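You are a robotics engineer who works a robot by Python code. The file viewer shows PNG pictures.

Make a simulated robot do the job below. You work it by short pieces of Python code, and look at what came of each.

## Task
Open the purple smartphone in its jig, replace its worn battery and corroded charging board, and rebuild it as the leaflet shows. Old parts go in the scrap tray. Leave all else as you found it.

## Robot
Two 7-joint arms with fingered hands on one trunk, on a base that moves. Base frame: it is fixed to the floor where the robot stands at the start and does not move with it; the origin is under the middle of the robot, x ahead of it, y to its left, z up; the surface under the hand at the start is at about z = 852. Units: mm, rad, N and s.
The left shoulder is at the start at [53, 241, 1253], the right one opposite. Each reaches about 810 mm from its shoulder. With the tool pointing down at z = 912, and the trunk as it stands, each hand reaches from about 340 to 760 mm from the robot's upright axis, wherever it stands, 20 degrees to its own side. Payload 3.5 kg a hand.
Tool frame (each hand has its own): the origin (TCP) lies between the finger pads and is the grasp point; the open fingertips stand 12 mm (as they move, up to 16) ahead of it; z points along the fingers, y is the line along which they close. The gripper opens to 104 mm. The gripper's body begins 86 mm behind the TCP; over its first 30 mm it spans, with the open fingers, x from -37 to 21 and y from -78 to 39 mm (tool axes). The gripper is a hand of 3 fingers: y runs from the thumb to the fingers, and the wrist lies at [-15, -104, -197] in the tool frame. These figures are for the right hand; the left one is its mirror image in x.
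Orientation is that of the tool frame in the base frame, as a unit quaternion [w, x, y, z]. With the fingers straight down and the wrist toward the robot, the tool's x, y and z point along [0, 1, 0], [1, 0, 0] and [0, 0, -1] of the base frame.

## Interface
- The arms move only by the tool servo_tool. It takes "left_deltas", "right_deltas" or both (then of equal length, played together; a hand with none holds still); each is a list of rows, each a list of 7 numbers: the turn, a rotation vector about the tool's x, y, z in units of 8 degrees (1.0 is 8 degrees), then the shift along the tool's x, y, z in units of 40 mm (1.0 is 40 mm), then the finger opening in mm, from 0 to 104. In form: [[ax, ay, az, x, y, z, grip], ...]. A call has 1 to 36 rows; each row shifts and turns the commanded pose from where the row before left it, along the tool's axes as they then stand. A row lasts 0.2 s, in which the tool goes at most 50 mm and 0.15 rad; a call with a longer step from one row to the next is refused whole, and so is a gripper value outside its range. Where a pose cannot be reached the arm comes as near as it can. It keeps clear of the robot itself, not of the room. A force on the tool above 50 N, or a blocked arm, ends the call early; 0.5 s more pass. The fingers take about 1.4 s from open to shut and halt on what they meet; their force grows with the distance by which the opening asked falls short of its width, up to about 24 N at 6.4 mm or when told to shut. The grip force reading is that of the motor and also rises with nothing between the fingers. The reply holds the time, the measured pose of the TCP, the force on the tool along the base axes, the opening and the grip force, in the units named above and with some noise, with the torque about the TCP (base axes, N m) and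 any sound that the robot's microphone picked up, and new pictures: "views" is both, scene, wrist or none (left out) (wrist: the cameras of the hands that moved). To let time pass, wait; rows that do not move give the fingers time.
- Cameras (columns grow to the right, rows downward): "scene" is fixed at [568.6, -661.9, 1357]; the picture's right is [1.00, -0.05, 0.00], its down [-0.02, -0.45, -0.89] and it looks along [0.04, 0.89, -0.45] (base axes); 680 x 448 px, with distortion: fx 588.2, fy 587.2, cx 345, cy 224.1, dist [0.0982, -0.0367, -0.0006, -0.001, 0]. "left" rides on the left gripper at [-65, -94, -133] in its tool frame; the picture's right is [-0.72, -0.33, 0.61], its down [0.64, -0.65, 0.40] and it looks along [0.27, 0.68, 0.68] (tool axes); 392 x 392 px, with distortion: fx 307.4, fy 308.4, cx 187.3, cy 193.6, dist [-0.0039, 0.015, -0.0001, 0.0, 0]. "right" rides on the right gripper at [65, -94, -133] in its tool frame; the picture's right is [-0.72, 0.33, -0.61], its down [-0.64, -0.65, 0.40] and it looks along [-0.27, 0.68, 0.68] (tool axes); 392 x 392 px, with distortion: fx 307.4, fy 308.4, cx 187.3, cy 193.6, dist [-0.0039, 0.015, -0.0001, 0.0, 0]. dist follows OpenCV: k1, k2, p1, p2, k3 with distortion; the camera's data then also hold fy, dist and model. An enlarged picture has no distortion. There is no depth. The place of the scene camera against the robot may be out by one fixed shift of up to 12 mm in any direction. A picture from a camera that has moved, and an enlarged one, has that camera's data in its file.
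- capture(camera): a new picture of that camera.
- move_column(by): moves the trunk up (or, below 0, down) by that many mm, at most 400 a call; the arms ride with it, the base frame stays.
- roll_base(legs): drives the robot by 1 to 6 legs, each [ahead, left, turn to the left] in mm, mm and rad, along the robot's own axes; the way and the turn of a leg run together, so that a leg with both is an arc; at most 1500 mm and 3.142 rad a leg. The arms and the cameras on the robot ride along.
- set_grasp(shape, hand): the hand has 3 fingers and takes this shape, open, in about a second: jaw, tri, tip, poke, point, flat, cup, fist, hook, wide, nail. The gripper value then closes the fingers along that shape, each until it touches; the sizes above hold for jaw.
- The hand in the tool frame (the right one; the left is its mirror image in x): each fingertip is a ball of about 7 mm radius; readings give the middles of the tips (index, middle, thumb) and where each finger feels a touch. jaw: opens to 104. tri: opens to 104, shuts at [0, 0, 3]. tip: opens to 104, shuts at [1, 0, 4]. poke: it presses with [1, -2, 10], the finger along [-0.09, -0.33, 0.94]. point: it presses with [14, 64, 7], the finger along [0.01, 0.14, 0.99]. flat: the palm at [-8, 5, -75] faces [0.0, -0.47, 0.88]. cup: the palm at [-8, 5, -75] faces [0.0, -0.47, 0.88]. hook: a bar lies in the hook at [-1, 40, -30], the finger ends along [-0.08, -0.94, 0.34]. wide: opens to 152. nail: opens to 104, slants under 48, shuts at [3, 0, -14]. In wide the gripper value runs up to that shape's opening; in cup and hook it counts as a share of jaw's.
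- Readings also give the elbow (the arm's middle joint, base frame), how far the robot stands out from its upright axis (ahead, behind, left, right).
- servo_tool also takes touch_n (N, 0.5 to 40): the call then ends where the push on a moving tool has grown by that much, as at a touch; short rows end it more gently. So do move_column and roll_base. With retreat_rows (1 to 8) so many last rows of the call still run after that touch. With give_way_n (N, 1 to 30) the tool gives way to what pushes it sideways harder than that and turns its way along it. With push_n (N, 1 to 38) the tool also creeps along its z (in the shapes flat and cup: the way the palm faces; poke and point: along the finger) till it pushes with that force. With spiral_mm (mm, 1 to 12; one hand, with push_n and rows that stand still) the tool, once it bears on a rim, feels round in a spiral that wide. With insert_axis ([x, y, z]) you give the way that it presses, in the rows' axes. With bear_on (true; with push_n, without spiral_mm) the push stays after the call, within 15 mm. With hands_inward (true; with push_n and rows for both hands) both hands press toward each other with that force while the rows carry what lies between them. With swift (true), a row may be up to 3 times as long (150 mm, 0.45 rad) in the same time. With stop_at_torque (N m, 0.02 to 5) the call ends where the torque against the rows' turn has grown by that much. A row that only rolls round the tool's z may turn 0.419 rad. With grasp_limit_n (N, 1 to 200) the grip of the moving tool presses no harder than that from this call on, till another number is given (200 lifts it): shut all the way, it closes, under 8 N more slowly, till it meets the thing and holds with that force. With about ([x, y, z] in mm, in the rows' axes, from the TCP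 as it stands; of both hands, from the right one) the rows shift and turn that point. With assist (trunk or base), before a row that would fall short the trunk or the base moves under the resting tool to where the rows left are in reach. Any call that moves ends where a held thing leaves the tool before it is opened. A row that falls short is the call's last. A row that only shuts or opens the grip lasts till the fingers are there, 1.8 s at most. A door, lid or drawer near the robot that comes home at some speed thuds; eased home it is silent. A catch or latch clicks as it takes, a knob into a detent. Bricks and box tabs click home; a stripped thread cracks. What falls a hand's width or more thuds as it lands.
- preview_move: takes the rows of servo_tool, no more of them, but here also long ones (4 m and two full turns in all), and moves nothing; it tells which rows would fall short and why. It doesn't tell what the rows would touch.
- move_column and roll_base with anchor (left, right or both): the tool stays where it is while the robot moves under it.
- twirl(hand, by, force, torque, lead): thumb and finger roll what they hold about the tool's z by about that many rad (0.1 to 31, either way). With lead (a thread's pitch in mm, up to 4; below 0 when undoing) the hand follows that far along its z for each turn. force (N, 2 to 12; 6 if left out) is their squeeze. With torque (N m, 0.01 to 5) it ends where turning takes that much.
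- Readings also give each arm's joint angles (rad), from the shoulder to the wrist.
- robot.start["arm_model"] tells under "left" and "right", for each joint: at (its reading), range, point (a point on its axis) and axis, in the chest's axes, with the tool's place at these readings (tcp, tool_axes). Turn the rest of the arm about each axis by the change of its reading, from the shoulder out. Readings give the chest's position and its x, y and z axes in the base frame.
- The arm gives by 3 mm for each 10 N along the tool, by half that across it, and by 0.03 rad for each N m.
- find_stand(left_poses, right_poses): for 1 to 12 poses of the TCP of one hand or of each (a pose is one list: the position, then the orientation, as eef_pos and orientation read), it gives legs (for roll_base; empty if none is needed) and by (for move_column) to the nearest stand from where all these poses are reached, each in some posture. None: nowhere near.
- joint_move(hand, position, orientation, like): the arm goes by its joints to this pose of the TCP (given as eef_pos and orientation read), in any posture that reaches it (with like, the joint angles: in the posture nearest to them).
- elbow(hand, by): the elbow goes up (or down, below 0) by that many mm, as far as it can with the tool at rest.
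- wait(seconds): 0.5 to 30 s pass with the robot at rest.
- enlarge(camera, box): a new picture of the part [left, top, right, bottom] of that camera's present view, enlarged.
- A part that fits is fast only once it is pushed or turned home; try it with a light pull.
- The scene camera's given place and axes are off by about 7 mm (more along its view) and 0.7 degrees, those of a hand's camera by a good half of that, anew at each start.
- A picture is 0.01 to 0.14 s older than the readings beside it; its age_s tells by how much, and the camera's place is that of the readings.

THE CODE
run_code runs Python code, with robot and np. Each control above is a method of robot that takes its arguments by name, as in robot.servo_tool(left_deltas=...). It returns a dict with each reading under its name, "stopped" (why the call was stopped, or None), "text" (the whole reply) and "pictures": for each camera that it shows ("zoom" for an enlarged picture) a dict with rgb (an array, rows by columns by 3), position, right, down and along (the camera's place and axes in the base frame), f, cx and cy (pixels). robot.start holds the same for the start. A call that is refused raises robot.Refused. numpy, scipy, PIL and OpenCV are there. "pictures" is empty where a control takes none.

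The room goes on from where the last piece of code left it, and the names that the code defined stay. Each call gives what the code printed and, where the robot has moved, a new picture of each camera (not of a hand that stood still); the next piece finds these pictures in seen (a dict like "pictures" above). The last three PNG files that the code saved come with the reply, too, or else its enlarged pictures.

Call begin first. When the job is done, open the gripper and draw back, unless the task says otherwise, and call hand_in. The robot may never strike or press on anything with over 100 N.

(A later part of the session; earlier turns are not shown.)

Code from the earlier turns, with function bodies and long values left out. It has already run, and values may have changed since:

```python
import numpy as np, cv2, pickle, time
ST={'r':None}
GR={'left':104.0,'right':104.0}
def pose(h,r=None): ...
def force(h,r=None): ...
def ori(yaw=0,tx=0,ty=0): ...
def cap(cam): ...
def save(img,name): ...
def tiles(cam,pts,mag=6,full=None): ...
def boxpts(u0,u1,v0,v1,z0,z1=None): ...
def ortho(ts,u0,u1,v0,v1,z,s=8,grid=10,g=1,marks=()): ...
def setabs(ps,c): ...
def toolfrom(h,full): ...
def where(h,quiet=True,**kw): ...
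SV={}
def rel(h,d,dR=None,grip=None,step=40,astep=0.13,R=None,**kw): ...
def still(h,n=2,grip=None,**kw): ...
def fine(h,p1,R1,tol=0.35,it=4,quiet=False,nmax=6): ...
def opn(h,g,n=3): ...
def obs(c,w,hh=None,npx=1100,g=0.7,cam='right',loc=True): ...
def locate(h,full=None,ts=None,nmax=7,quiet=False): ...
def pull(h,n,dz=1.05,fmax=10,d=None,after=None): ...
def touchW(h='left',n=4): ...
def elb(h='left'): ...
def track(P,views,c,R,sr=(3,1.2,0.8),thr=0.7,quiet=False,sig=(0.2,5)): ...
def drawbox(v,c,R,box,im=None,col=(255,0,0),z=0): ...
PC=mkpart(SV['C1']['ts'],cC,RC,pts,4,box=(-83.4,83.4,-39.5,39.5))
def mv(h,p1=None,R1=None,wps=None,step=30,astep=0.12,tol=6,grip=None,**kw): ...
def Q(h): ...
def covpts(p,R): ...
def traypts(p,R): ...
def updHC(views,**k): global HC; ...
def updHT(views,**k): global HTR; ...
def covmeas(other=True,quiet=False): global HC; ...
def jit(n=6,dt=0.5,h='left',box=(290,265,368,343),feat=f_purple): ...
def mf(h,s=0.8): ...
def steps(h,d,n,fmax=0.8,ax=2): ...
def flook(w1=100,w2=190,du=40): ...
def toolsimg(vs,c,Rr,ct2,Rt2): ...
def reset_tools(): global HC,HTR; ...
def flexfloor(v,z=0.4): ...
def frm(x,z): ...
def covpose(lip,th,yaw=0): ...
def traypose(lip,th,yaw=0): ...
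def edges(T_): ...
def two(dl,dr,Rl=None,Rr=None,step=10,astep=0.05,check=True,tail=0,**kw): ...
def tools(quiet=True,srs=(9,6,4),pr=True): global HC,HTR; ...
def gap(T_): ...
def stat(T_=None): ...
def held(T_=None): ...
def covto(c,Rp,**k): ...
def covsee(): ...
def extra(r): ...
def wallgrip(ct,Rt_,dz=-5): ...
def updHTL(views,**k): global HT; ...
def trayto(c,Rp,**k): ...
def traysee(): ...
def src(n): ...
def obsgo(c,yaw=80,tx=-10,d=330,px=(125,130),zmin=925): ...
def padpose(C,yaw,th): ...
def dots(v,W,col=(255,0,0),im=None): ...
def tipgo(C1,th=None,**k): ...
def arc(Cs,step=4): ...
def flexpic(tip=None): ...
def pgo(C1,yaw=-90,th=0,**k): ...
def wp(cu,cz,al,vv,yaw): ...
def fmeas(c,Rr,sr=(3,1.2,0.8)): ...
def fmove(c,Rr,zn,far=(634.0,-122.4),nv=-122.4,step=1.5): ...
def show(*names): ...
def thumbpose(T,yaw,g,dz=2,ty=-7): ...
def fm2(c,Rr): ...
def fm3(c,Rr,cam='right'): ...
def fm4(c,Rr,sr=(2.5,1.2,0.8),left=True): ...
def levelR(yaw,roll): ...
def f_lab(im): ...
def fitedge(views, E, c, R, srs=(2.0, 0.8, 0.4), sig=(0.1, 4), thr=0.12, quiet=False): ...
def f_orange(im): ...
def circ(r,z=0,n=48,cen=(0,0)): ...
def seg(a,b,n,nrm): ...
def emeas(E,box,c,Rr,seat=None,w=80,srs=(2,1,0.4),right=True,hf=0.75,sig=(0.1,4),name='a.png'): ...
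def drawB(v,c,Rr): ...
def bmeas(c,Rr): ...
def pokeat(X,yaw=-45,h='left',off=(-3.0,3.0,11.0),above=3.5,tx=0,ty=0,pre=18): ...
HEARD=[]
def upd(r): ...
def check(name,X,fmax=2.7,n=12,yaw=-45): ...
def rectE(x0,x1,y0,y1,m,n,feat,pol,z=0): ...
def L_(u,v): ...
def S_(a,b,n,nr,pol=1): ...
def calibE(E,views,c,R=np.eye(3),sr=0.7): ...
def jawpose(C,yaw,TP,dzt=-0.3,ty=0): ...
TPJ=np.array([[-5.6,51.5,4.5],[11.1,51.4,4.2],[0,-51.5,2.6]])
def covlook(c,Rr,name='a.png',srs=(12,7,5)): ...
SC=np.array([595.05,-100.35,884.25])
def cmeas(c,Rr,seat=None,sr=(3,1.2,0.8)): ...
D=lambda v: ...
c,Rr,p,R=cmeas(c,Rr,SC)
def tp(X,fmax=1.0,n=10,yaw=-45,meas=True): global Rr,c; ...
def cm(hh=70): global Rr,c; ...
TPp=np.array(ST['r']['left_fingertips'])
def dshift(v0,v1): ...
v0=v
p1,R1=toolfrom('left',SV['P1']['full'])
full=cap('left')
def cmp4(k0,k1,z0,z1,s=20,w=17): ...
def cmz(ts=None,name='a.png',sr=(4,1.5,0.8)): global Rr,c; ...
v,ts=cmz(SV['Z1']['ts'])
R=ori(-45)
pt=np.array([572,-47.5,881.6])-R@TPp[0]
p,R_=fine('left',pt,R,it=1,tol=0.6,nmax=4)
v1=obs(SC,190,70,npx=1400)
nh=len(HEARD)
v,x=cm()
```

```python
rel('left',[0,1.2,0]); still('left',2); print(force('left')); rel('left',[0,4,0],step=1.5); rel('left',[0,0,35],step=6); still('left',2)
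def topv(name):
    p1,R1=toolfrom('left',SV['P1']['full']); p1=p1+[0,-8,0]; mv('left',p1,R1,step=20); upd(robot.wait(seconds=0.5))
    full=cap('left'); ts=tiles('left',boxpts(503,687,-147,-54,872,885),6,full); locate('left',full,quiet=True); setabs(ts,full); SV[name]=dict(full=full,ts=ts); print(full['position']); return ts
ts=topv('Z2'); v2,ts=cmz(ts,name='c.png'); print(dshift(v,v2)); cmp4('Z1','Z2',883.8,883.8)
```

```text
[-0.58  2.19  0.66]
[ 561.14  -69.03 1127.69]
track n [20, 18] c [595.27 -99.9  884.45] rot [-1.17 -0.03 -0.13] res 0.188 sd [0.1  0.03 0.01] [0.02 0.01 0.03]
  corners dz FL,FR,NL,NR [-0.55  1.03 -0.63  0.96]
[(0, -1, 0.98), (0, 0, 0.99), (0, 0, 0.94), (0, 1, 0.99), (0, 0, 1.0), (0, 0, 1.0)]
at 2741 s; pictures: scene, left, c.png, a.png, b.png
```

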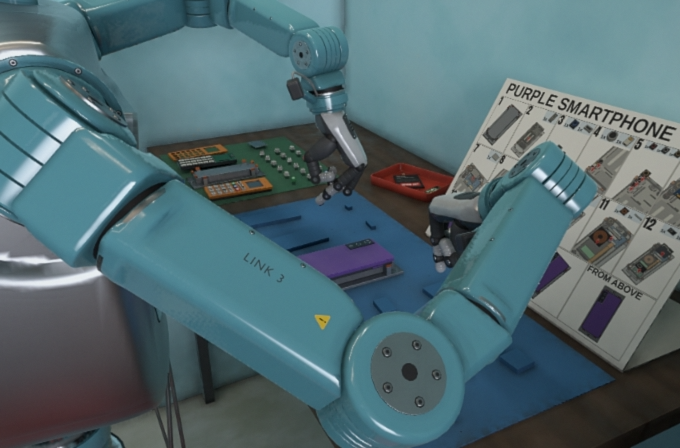

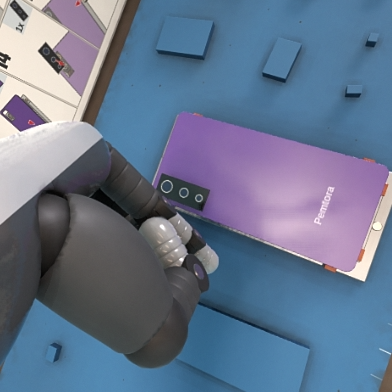

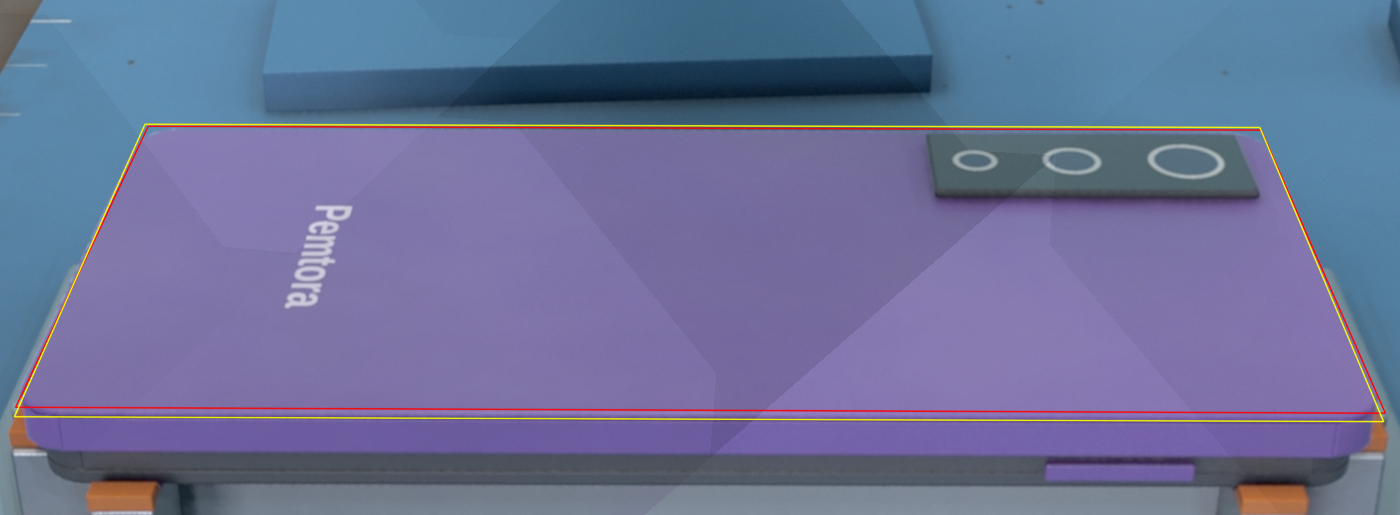

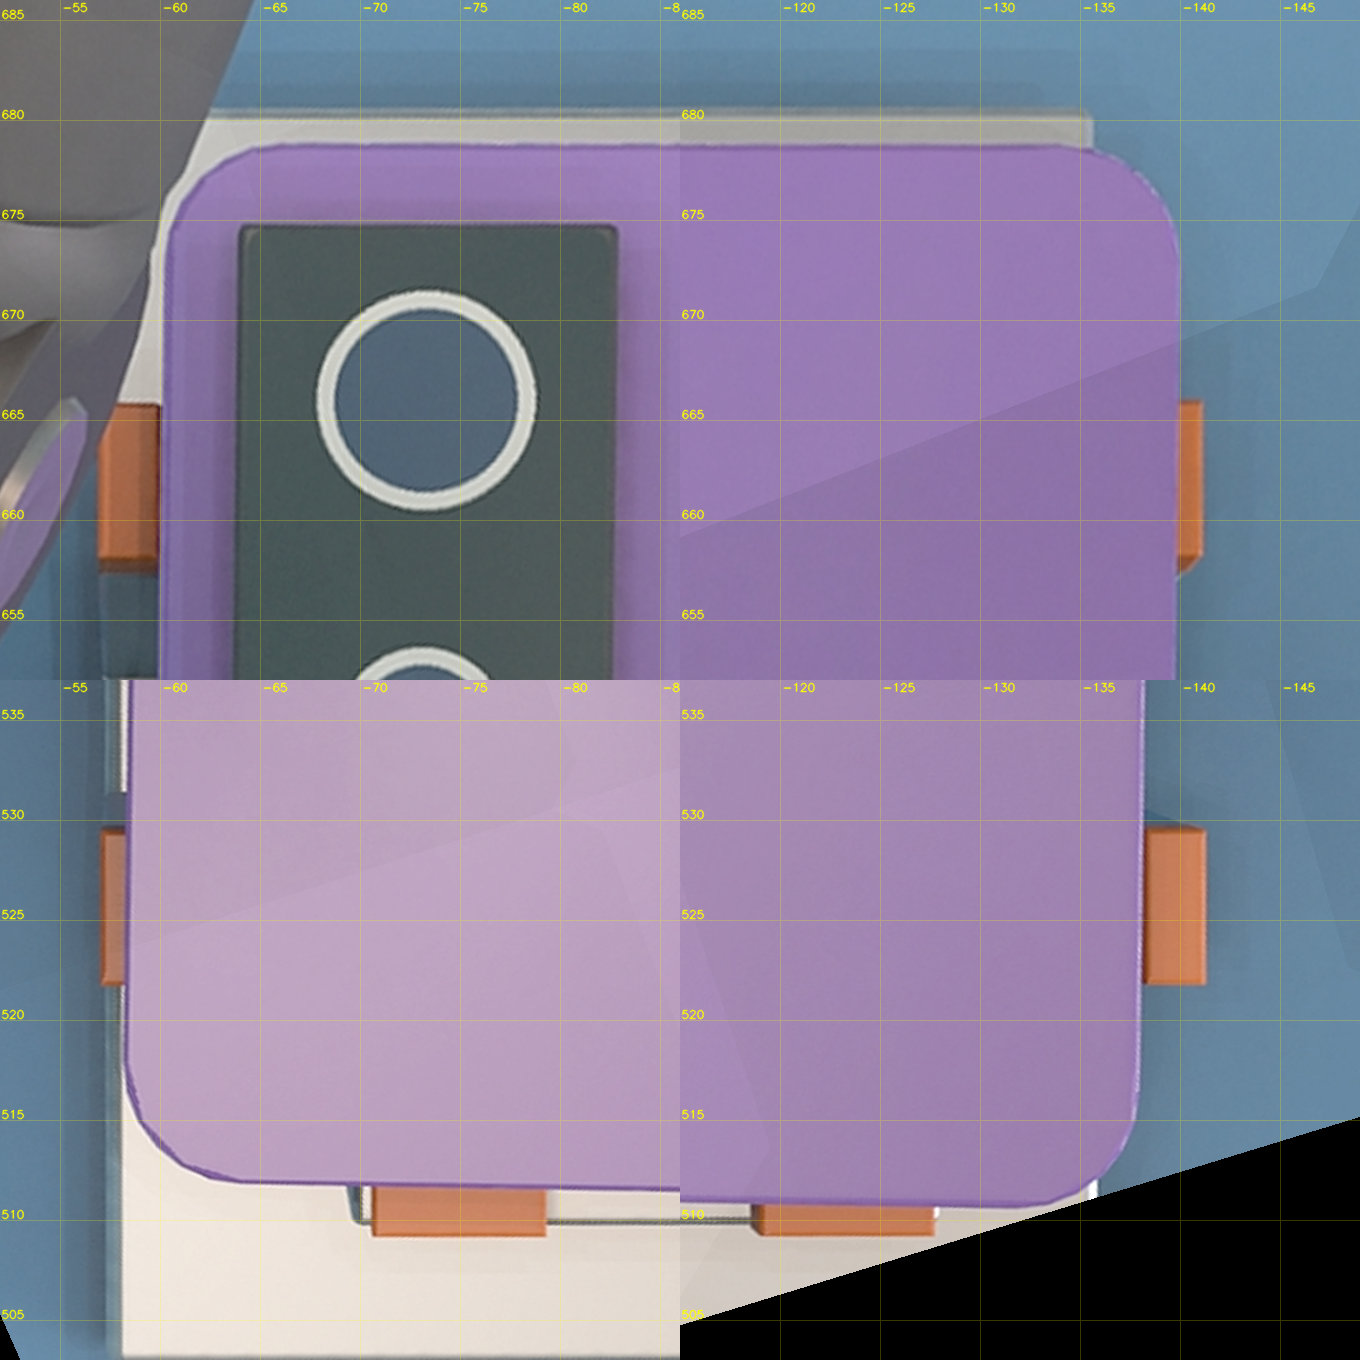

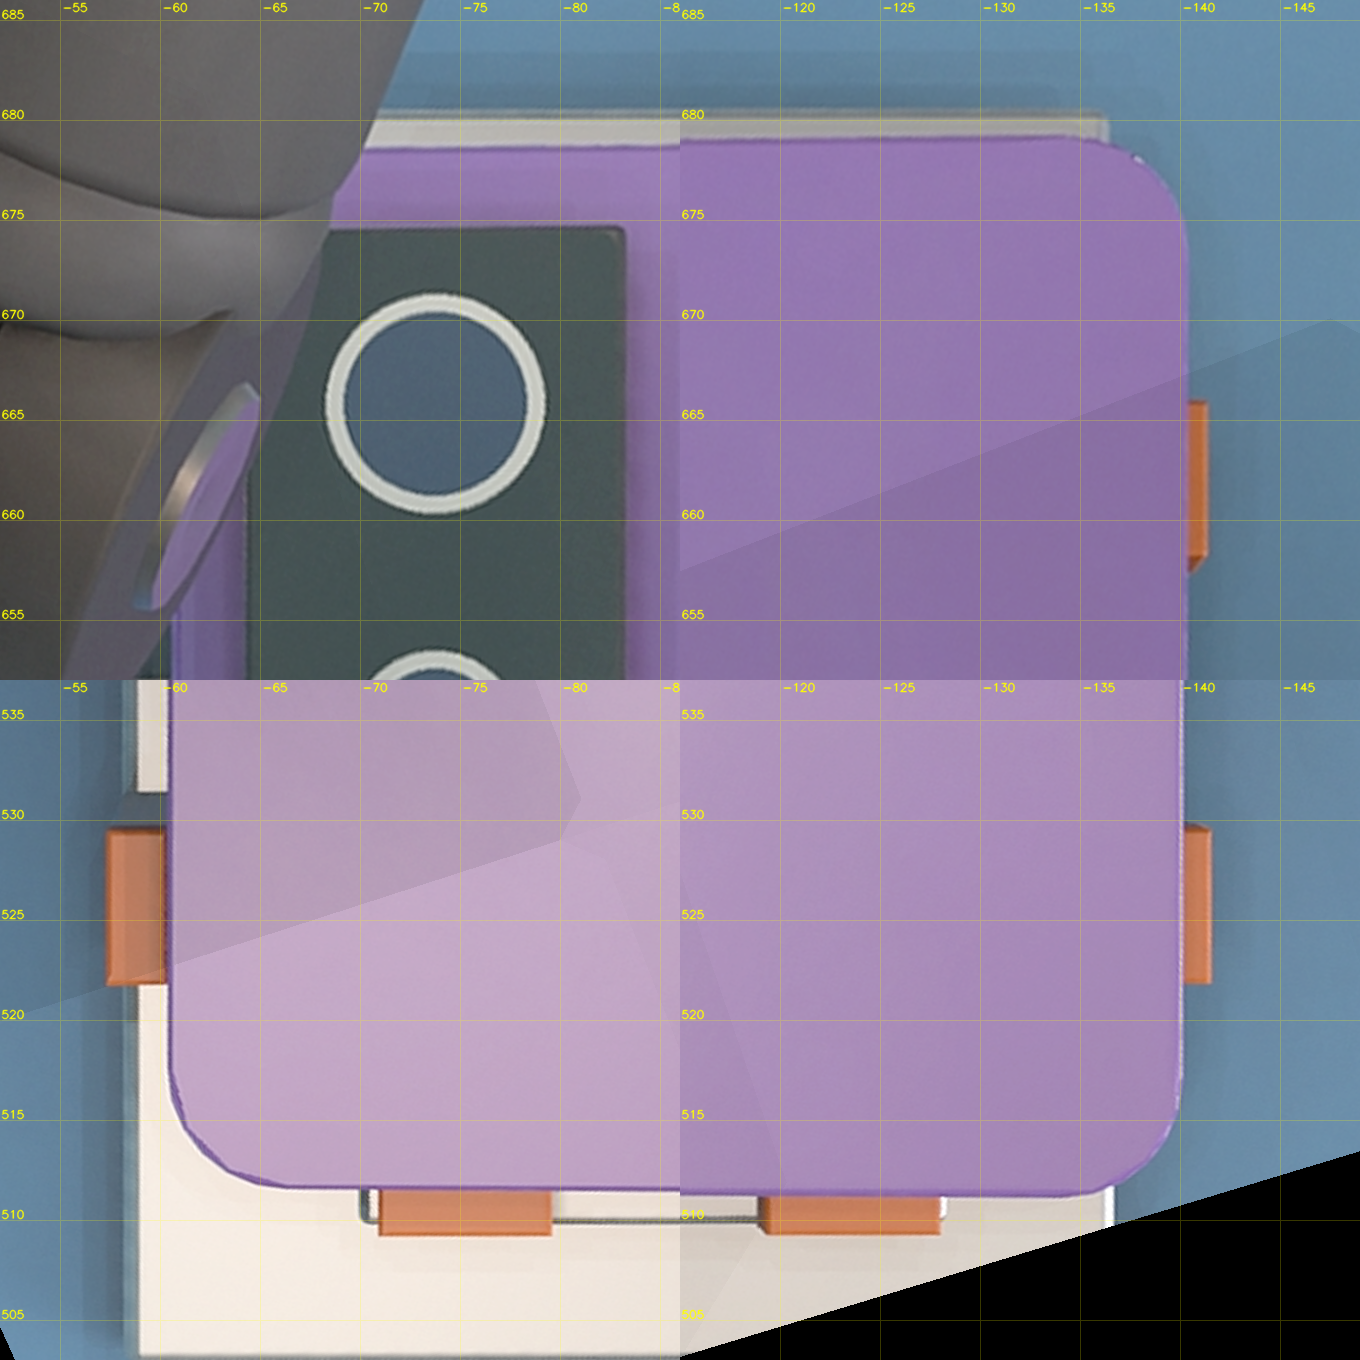

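```python
def gaps(v):
    g=v['rgb'].astype(np.float32); out=[]
    for x0,x1 in [(180,260),(600,700),(1210,1290)]:
        s=(g[425:478,x0:x1,2]-g[425:478,x0:x1,1]).mean(1); hi=np.median(s[8:16]); lo=np.median(s[-12:]); th=(hi+lo)/2
        k=12+np.argmax(s[12:]<th); out.append(round(float(425+k-1+(s[k-1]-th)/(s[k-1]-s[k])),1))
    return out
print('C',gaps(v0),'now',gaps(v2))
def touch(X,fmax=0.8,yaw=-60,n=14):
    R=ori(yaw); p=np.array(X,float)-R@np.array([-4.6,3.6,11.0]); p0=pose('left')[0]
    mv('left',[p[0],p[1],p[2]+12],R,step=20); fine('left',p+[0,0,2.5],R,it=2,tol=0.7,quiet=True,nmax=4)
    for i in range(n):
        rel('left',[0,0,-0.6]); r=still('left',3); f=force('left')
        if f[2]>fmax: break
    print('touch F',f)
touch([582,-118,885.0],0.8)
v=obs(SC,190,70,npx=1400); print(gaps(v))
for i in range(2):
    rel('left',[-0.75,-0.75,0]); r=still('left',3); v=obs(SC,190,70,npx=1400); print(force('left'),gaps(v),dshift(v2,v))
save(v['rgb'],'a.png')
```

```text
C [461.3, 459.5, 457.2] now [451.8, 454.0, 456.9]
touch F [ 0.07 -0.19  1.55]
[453.2, 457.7, 464.1]
[ 0.29 -0.13  0.58] [453.4, 457.6, 463.1] [(0, -3, 0.92), (0, -1, 0.97), (12, 2, 0.97), (-2, 7, 0.97), (0, 0, 1.0), (0, 0, 0.99)]
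[-0.05 -0.1   0.06] [451.9, 453.8, 456.6] [(0, 0, 0.95), (0, 0, 0.99), (12, 0, 0.89), (0, 0, 0.99), (0, 0, 1.0), (0, 0, 1.0)]
at 2752 s; pictures: scene, left, a.png
```

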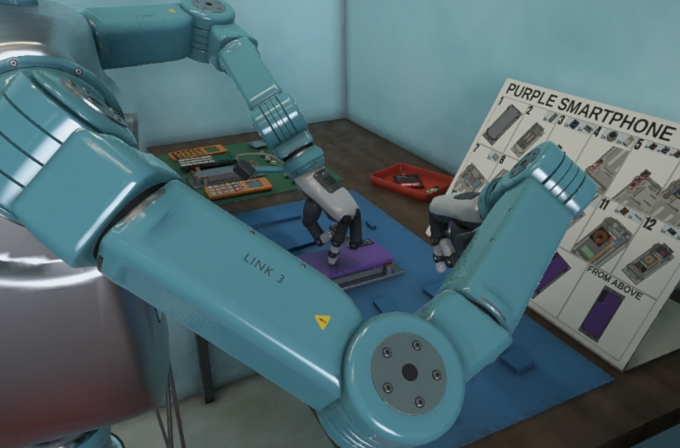

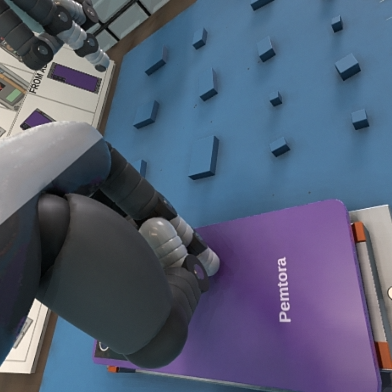

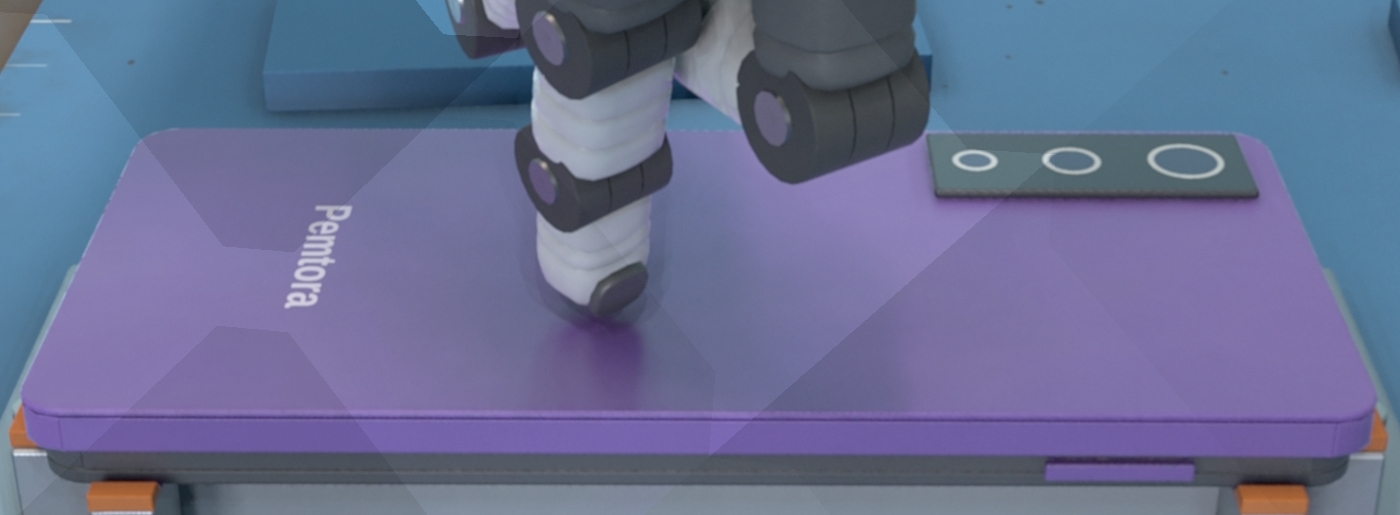

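```python
rel('left',[0,0,5],step=2)
def drag(d,n,fz=1.5,flat=1.3,stop=lambda g:g[0]>459):
    nh=len(HEARD); d=np.array(d,float)
    for i in range(n):
        f=force('left'); dz=float(np.clip((f[2]-fz)*0.35,-0.55,0.5))
        rel('left',[d[0],d[1],dz-0.1]); r=still('left',3); f=force('left'); v=obs(SC,190,70,npx=1400); g=gaps(v); print(f,g,[s[:2] for s in dshift(v2,v)[:2]])
        if len(HEARD)>nh or stop(g) or -f[:2]@d[:2]/np.linalg.norm(d[:2])>flat: break
    save(v['rgb'],'a.png'); return v
touch([545,-108,884.8],0.8,yaw=-45); v=obs(SC,190,70,npx=1400); print(gaps(v))
v=drag([-0.5,-0.5],6)
```

```text
touch F [0.31 0.   1.28]
[451.5, 453.4, 456.2]
[0.37 0.59 2.01] [452.6, 454.2, 456.6] [(-12, -7), (0, 0)]
[-0.22  0.46  2.35] [452.5, 454.2, 456.5] [(-12, -8), (0, 0)]
  !! 2767.0 heard: snap
[-0.31  0.37  2.66] [453.4, 455.1, 457.3] [(-1, 1), (-1, 0)]
at 2767 s; pictures: scene, left, a.png
```

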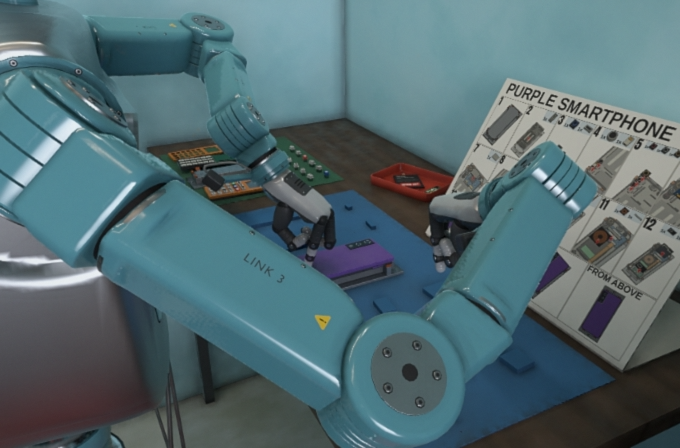

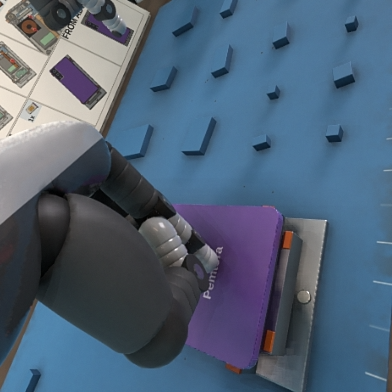

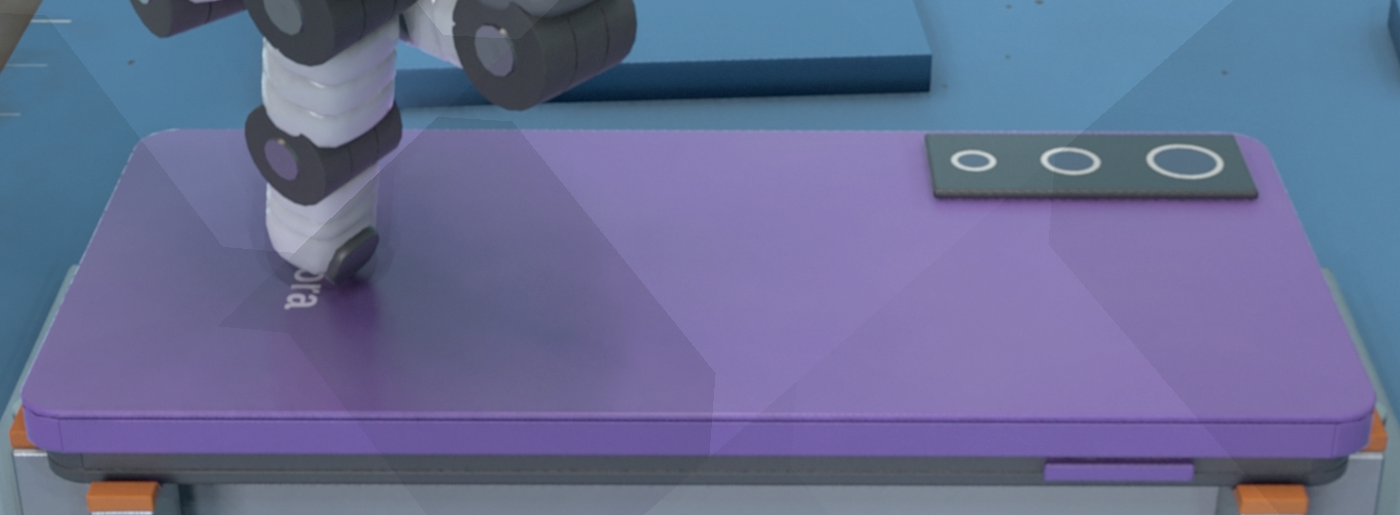

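```python
rel('left',[0.3,0.3,2],step=1.5); rel('left',[0,0,3],step=1.5); rel('left',[0,0,45],step=8); still('left',2)
mv('left',[596,-101.7,945],ori(-90),step=20); upd(robot.set_grasp(shape='jaw',hand='left')); GR['left']=104; opn('left',90); GR['left']=90
pg,Rg=jawpose([595.4,-101.7,881.2],-90.1,TPJ,dzt=0.6); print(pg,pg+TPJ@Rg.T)
mv('left',pg+[0,0,20],Rg,step=15); p,R=fine('left',pg+[0,0,14],Rg,it=2,tol=0.6,quiet=True)
rel('left',[0,0,-13],step=2,touch_n=1.0); still('left',2); p,R=fine('left',pg,Rg,it=3,tol=0.4); print(p+np.array(ST['r']['left_fingertips'])@R.T,force('left'))
v,x=cm(); print(gaps(v),HEARD[-2:]); show('mvpart'); show('partnow'); show('touchW'); show('pull')
```

```text
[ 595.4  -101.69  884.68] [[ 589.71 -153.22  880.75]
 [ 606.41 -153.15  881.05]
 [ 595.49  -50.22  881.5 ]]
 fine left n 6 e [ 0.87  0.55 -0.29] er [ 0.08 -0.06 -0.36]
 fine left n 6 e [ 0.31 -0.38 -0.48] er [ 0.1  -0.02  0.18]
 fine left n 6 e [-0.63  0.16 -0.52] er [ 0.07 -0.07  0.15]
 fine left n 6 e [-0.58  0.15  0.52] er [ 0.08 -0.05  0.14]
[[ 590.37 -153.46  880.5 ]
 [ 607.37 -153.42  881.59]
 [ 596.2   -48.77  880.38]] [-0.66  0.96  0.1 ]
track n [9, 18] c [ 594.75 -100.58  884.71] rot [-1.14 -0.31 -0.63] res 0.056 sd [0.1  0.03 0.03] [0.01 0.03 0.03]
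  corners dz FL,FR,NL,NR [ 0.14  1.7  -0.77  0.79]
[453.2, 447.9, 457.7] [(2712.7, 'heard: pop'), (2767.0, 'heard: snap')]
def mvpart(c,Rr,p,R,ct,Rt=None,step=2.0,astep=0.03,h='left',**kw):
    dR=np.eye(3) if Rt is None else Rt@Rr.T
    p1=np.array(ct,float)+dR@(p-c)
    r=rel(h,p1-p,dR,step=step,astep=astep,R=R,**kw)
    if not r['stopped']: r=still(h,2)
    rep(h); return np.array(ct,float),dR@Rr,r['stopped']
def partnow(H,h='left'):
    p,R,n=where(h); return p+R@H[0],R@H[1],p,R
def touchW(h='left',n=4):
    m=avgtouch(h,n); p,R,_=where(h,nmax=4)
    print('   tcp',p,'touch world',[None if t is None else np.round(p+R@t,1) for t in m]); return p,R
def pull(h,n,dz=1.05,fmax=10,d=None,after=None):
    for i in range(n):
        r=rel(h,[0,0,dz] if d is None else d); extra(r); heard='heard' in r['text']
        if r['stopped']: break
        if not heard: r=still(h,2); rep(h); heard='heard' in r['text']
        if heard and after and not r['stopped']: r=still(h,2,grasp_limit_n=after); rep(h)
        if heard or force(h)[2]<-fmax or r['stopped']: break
at 2781 s; pictures: scene, left, a.png
```

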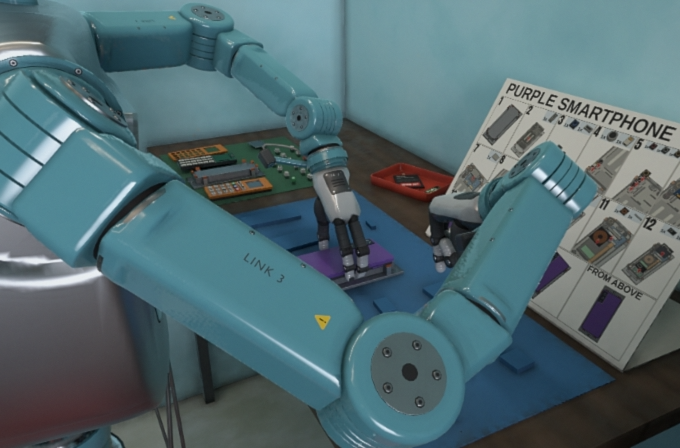

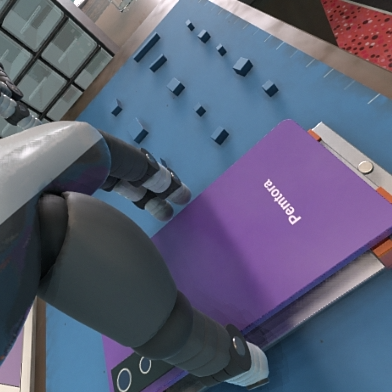

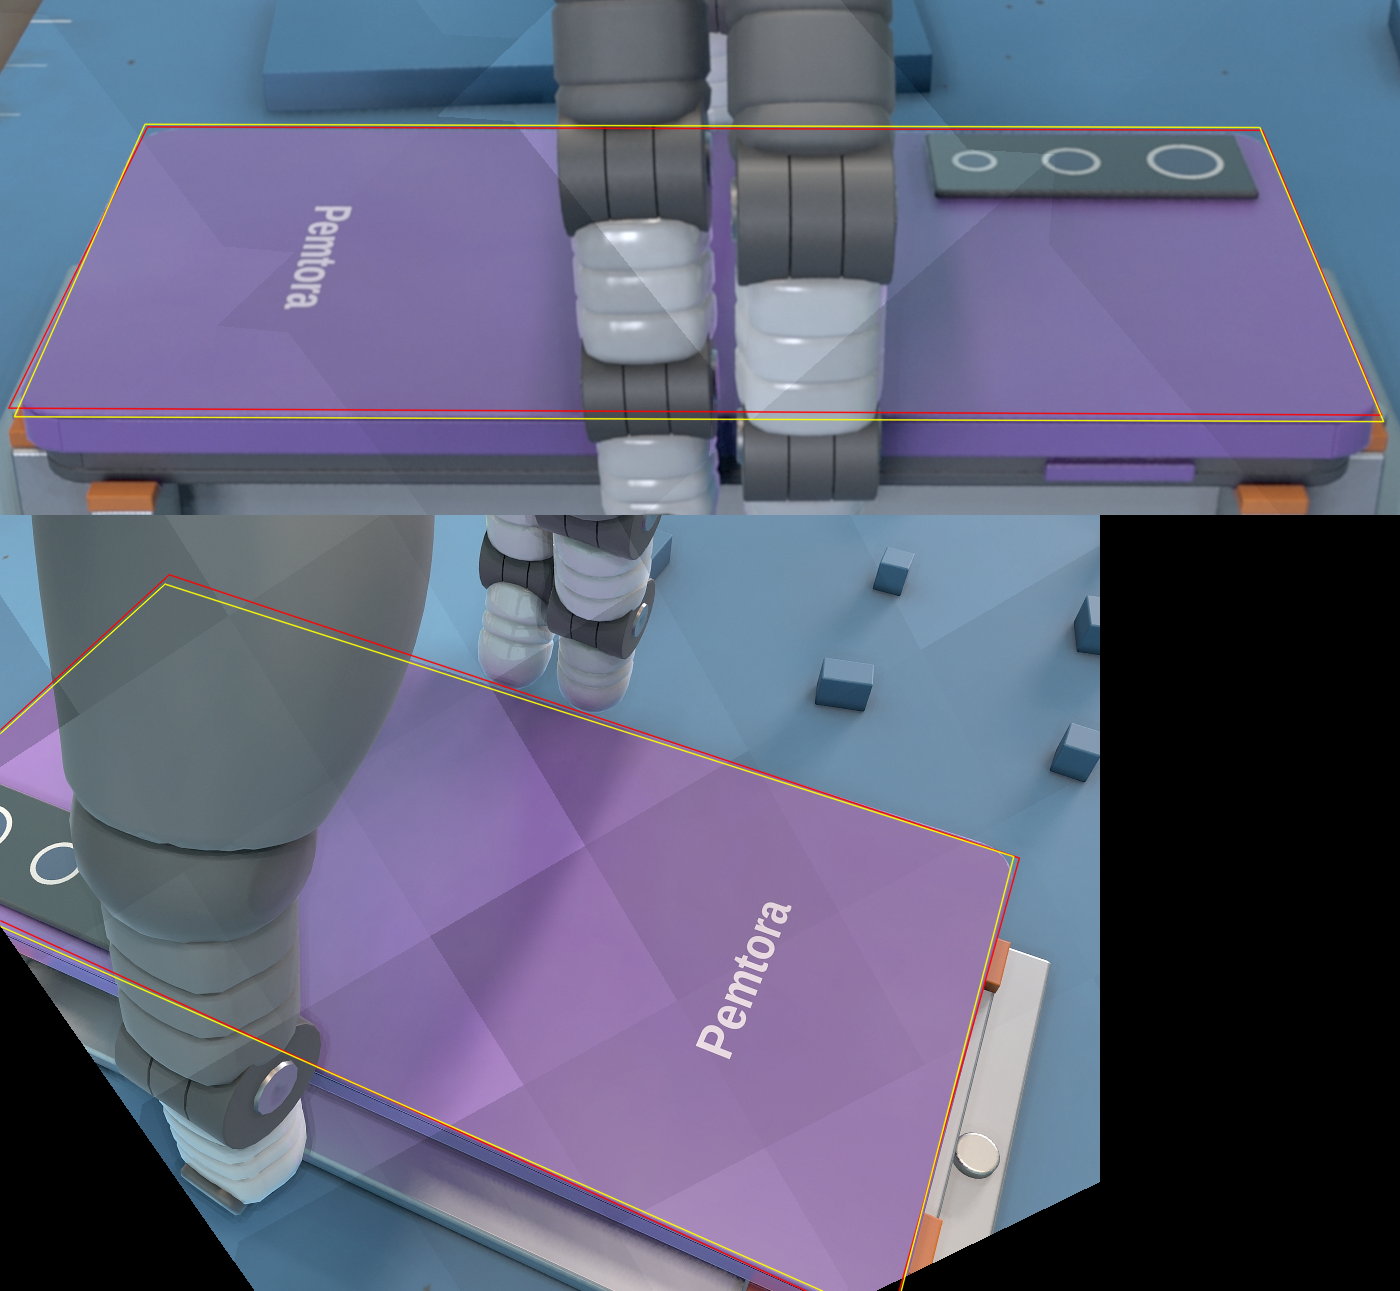

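```python
rel('left',[-0.2,0,1.1]); still('left',2); p,R,n=where('left'); print(p)
r=still('left',6,grip=62,grasp_limit_n=4); p,R=touchW(n=2); print(force('left'))
r=still('left',3,grasp_limit_n=7); p,R=touchW(n=2); print(force('left'))
v,x=cm(); print(gaps(v),HEARD[-2:])
```

```text
[ 594.9  -101.79  885.11]
   idx [-6.1  39.    4.25] mid [11.3  38.75  3.7 ] th [ -0.4  -40.8    2.55] F [ 0.21  0.22 -0.26] gap,gf [76.5   3.75] tips [ -6.   43.3   4.1  -0.3 -45.6   2.6]
   tcp [ 595.02 -101.75  884.87] touch world [array([ 589.1, -140.8,  880.8]), array([ 606.5, -140.5,  881.4]), array([594.5, -61. , 882.1])]
[ 0.18  0.22 -0.17]
   idx [-6.   38.85  3.65] mid [11.25 38.95  4.05] th [  0.05 -40.55   2.55] F [-0.05 -0.13  0.06] gap,gf [75.6   6.95] tips [ -5.6  43.5   3.6  -0.3 -45.6   2.6]
   tcp [ 595.02 -101.81  884.84] touch world [array([ 589.2, -140.7,  881.3]), array([ 606.4, -140.7,  881. ]), array([594.9, -61.3, 882.1])]
[-0.2  -0.26  0.37]
track n [9, 18] c [ 594.74 -100.58  884.72] rot [-1.17 -0.32 -0.62] res 0.042 sd [0.1  0.03 0.02] [0.01 0.02 0.03]
  corners dz FL,FR,NL,NR [ 0.15  1.75 -0.8   0.79]
[453.2, 453.8, 457.5] [(2712.7, 'heard: pop'), (2767.0, 'heard: snap')]
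at 2786 s; pictures: scene, left, a.png
```

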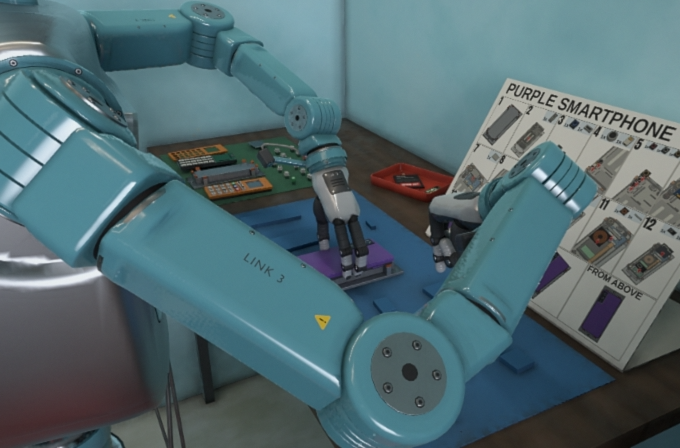

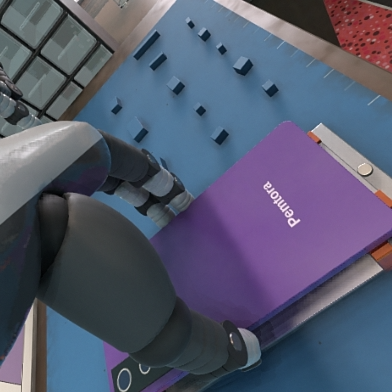

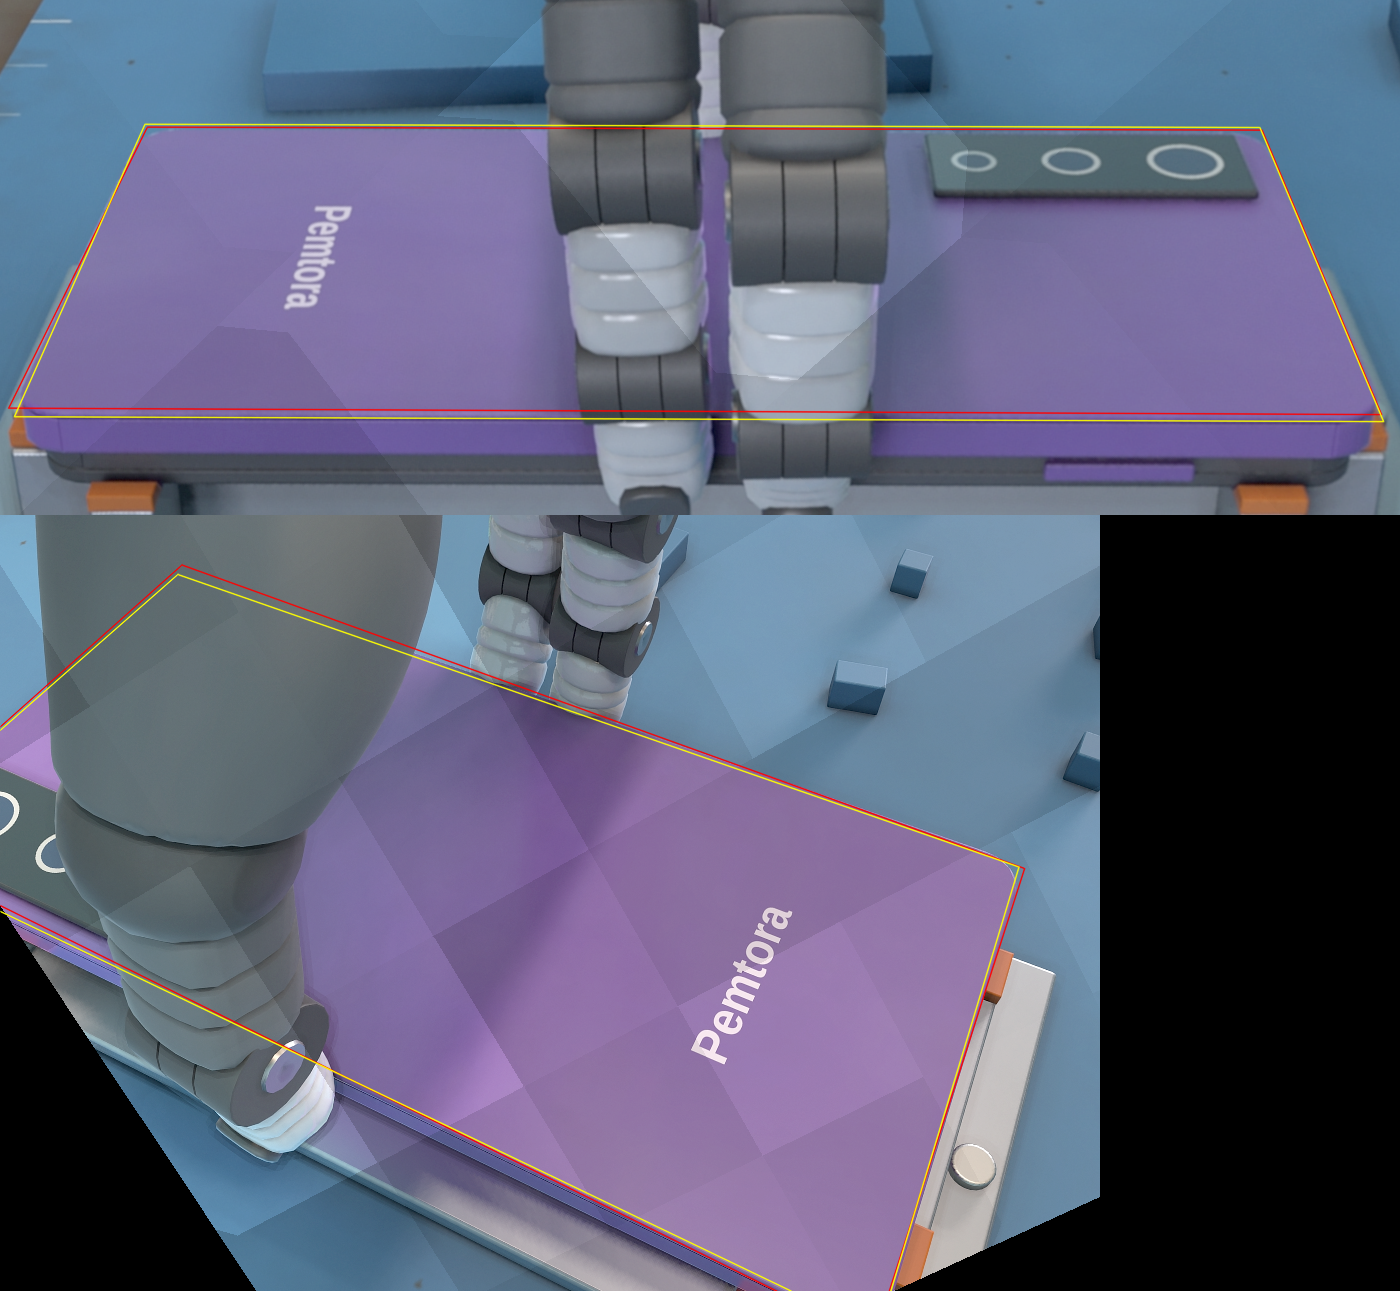

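```python
pull('left',6,fmax=4.5); v,x=cm(); print(gaps(v),HEARD[-2:],force('left'))
```

```text
left p [ 595.9  -102.62  884.8 ] F [ 0.28 -0.13 -0.7 ] gap 75.6 gf 6.7 [[-6.3, 38.7, 3.9], [10.5, 39.0, 3.9], [0.4, -40.8, 2.7]]
  !! 2787.8 heard: pop
  >> heard: pop
track n [16, 18] c [ 595.24 -100.31  887.03] rot [-1.47  1.34 -0.09] res 0.079 sd [0.1  0.02 0.01] [0.01 0.01 0.02]
  corners dz FL,FR,NL,NR [-0.17  1.84  3.72  5.72]
[444.6, 468.8, 450.9] [(2767.0, 'heard: snap'), (2787.8, 'heard: pop')] [0.67 0.03 0.1 ]
at 2788 s; pictures: scene, a.png
```

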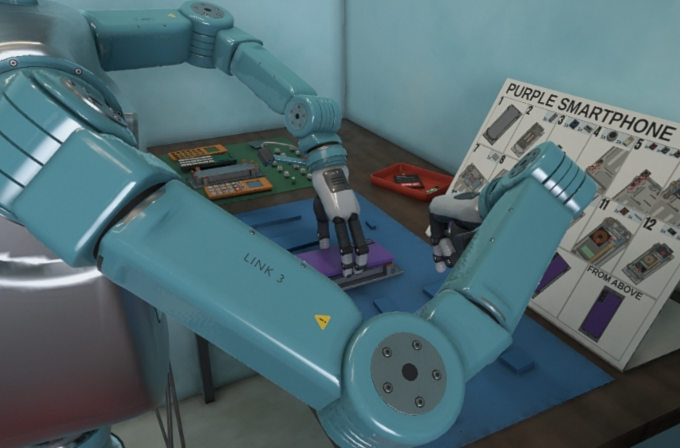

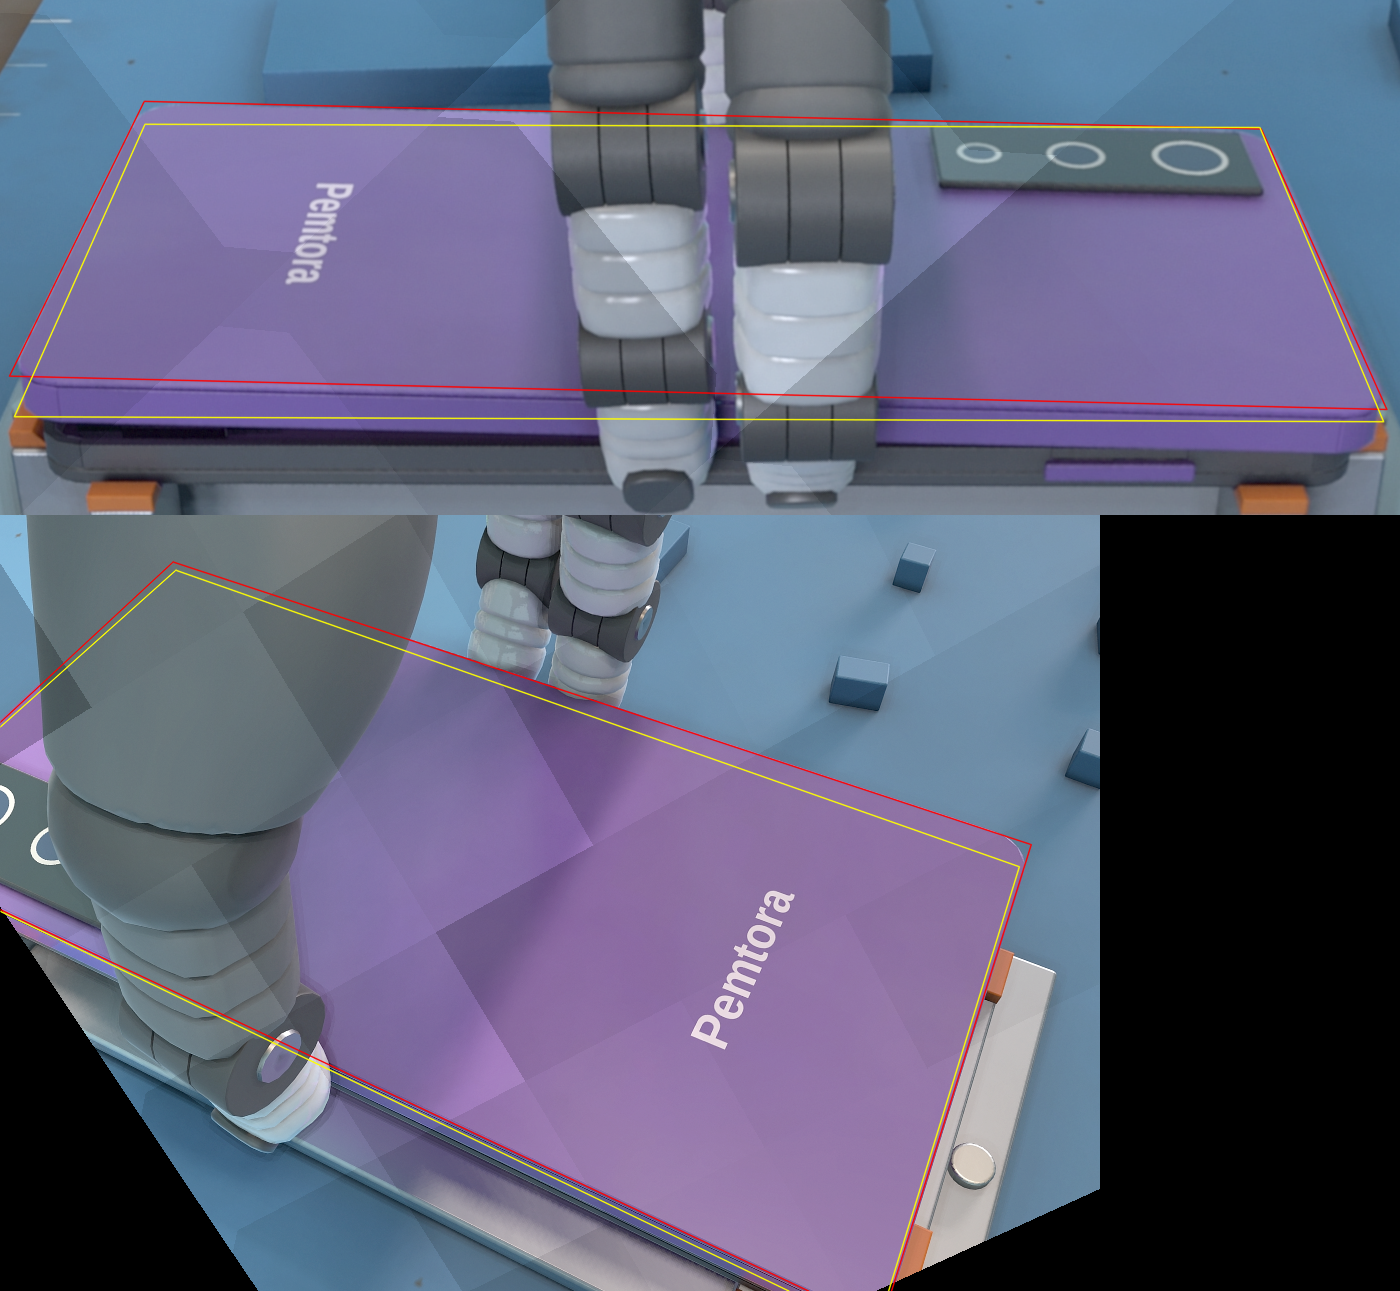

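```python
rel('left',[0.5,0,1.2]); still('left',2); print(force('left')); rel('left',[0,0,2.4],step=1.2); still('left',2); print(force('left'))
c=c+[0.5,0,3.6]; v,x=cm()
rel('left',[0,0,6],step=1.5); still('left',2); print(force('left')); c=c+[0,0,6]; v,x=cm(); print(HEARD[-2:])
```

```text
[ 0.17 -0.24 -0.53]
[ 0.39  0.15 -0.62]
track n [16, 18] c [ 594.94 -100.04  890.21] rot [-1.88  0.97  0.13] res 0.072 sd [0.1  0.03 0.01] [0.01 0.01 0.02]
  corners dz FL,FR,NL,NR [3.27 5.82 6.1  8.65]
[ 0.27 -0.1  -0.08]
track n [16, 18] c [ 594.81 -100.    896.14] rot [-1.92  1.04  0.19] res 0.083 sd [0.1  0.03 0.01] [0.01 0.01 0.02]
  corners dz FL,FR,NL,NR [ 9.08 11.69 12.1  14.71]
[(2767.0, 'heard: snap'), (2787.8, 'heard: pop')]
at 2792 s; pictures: scene, left, a.png
```

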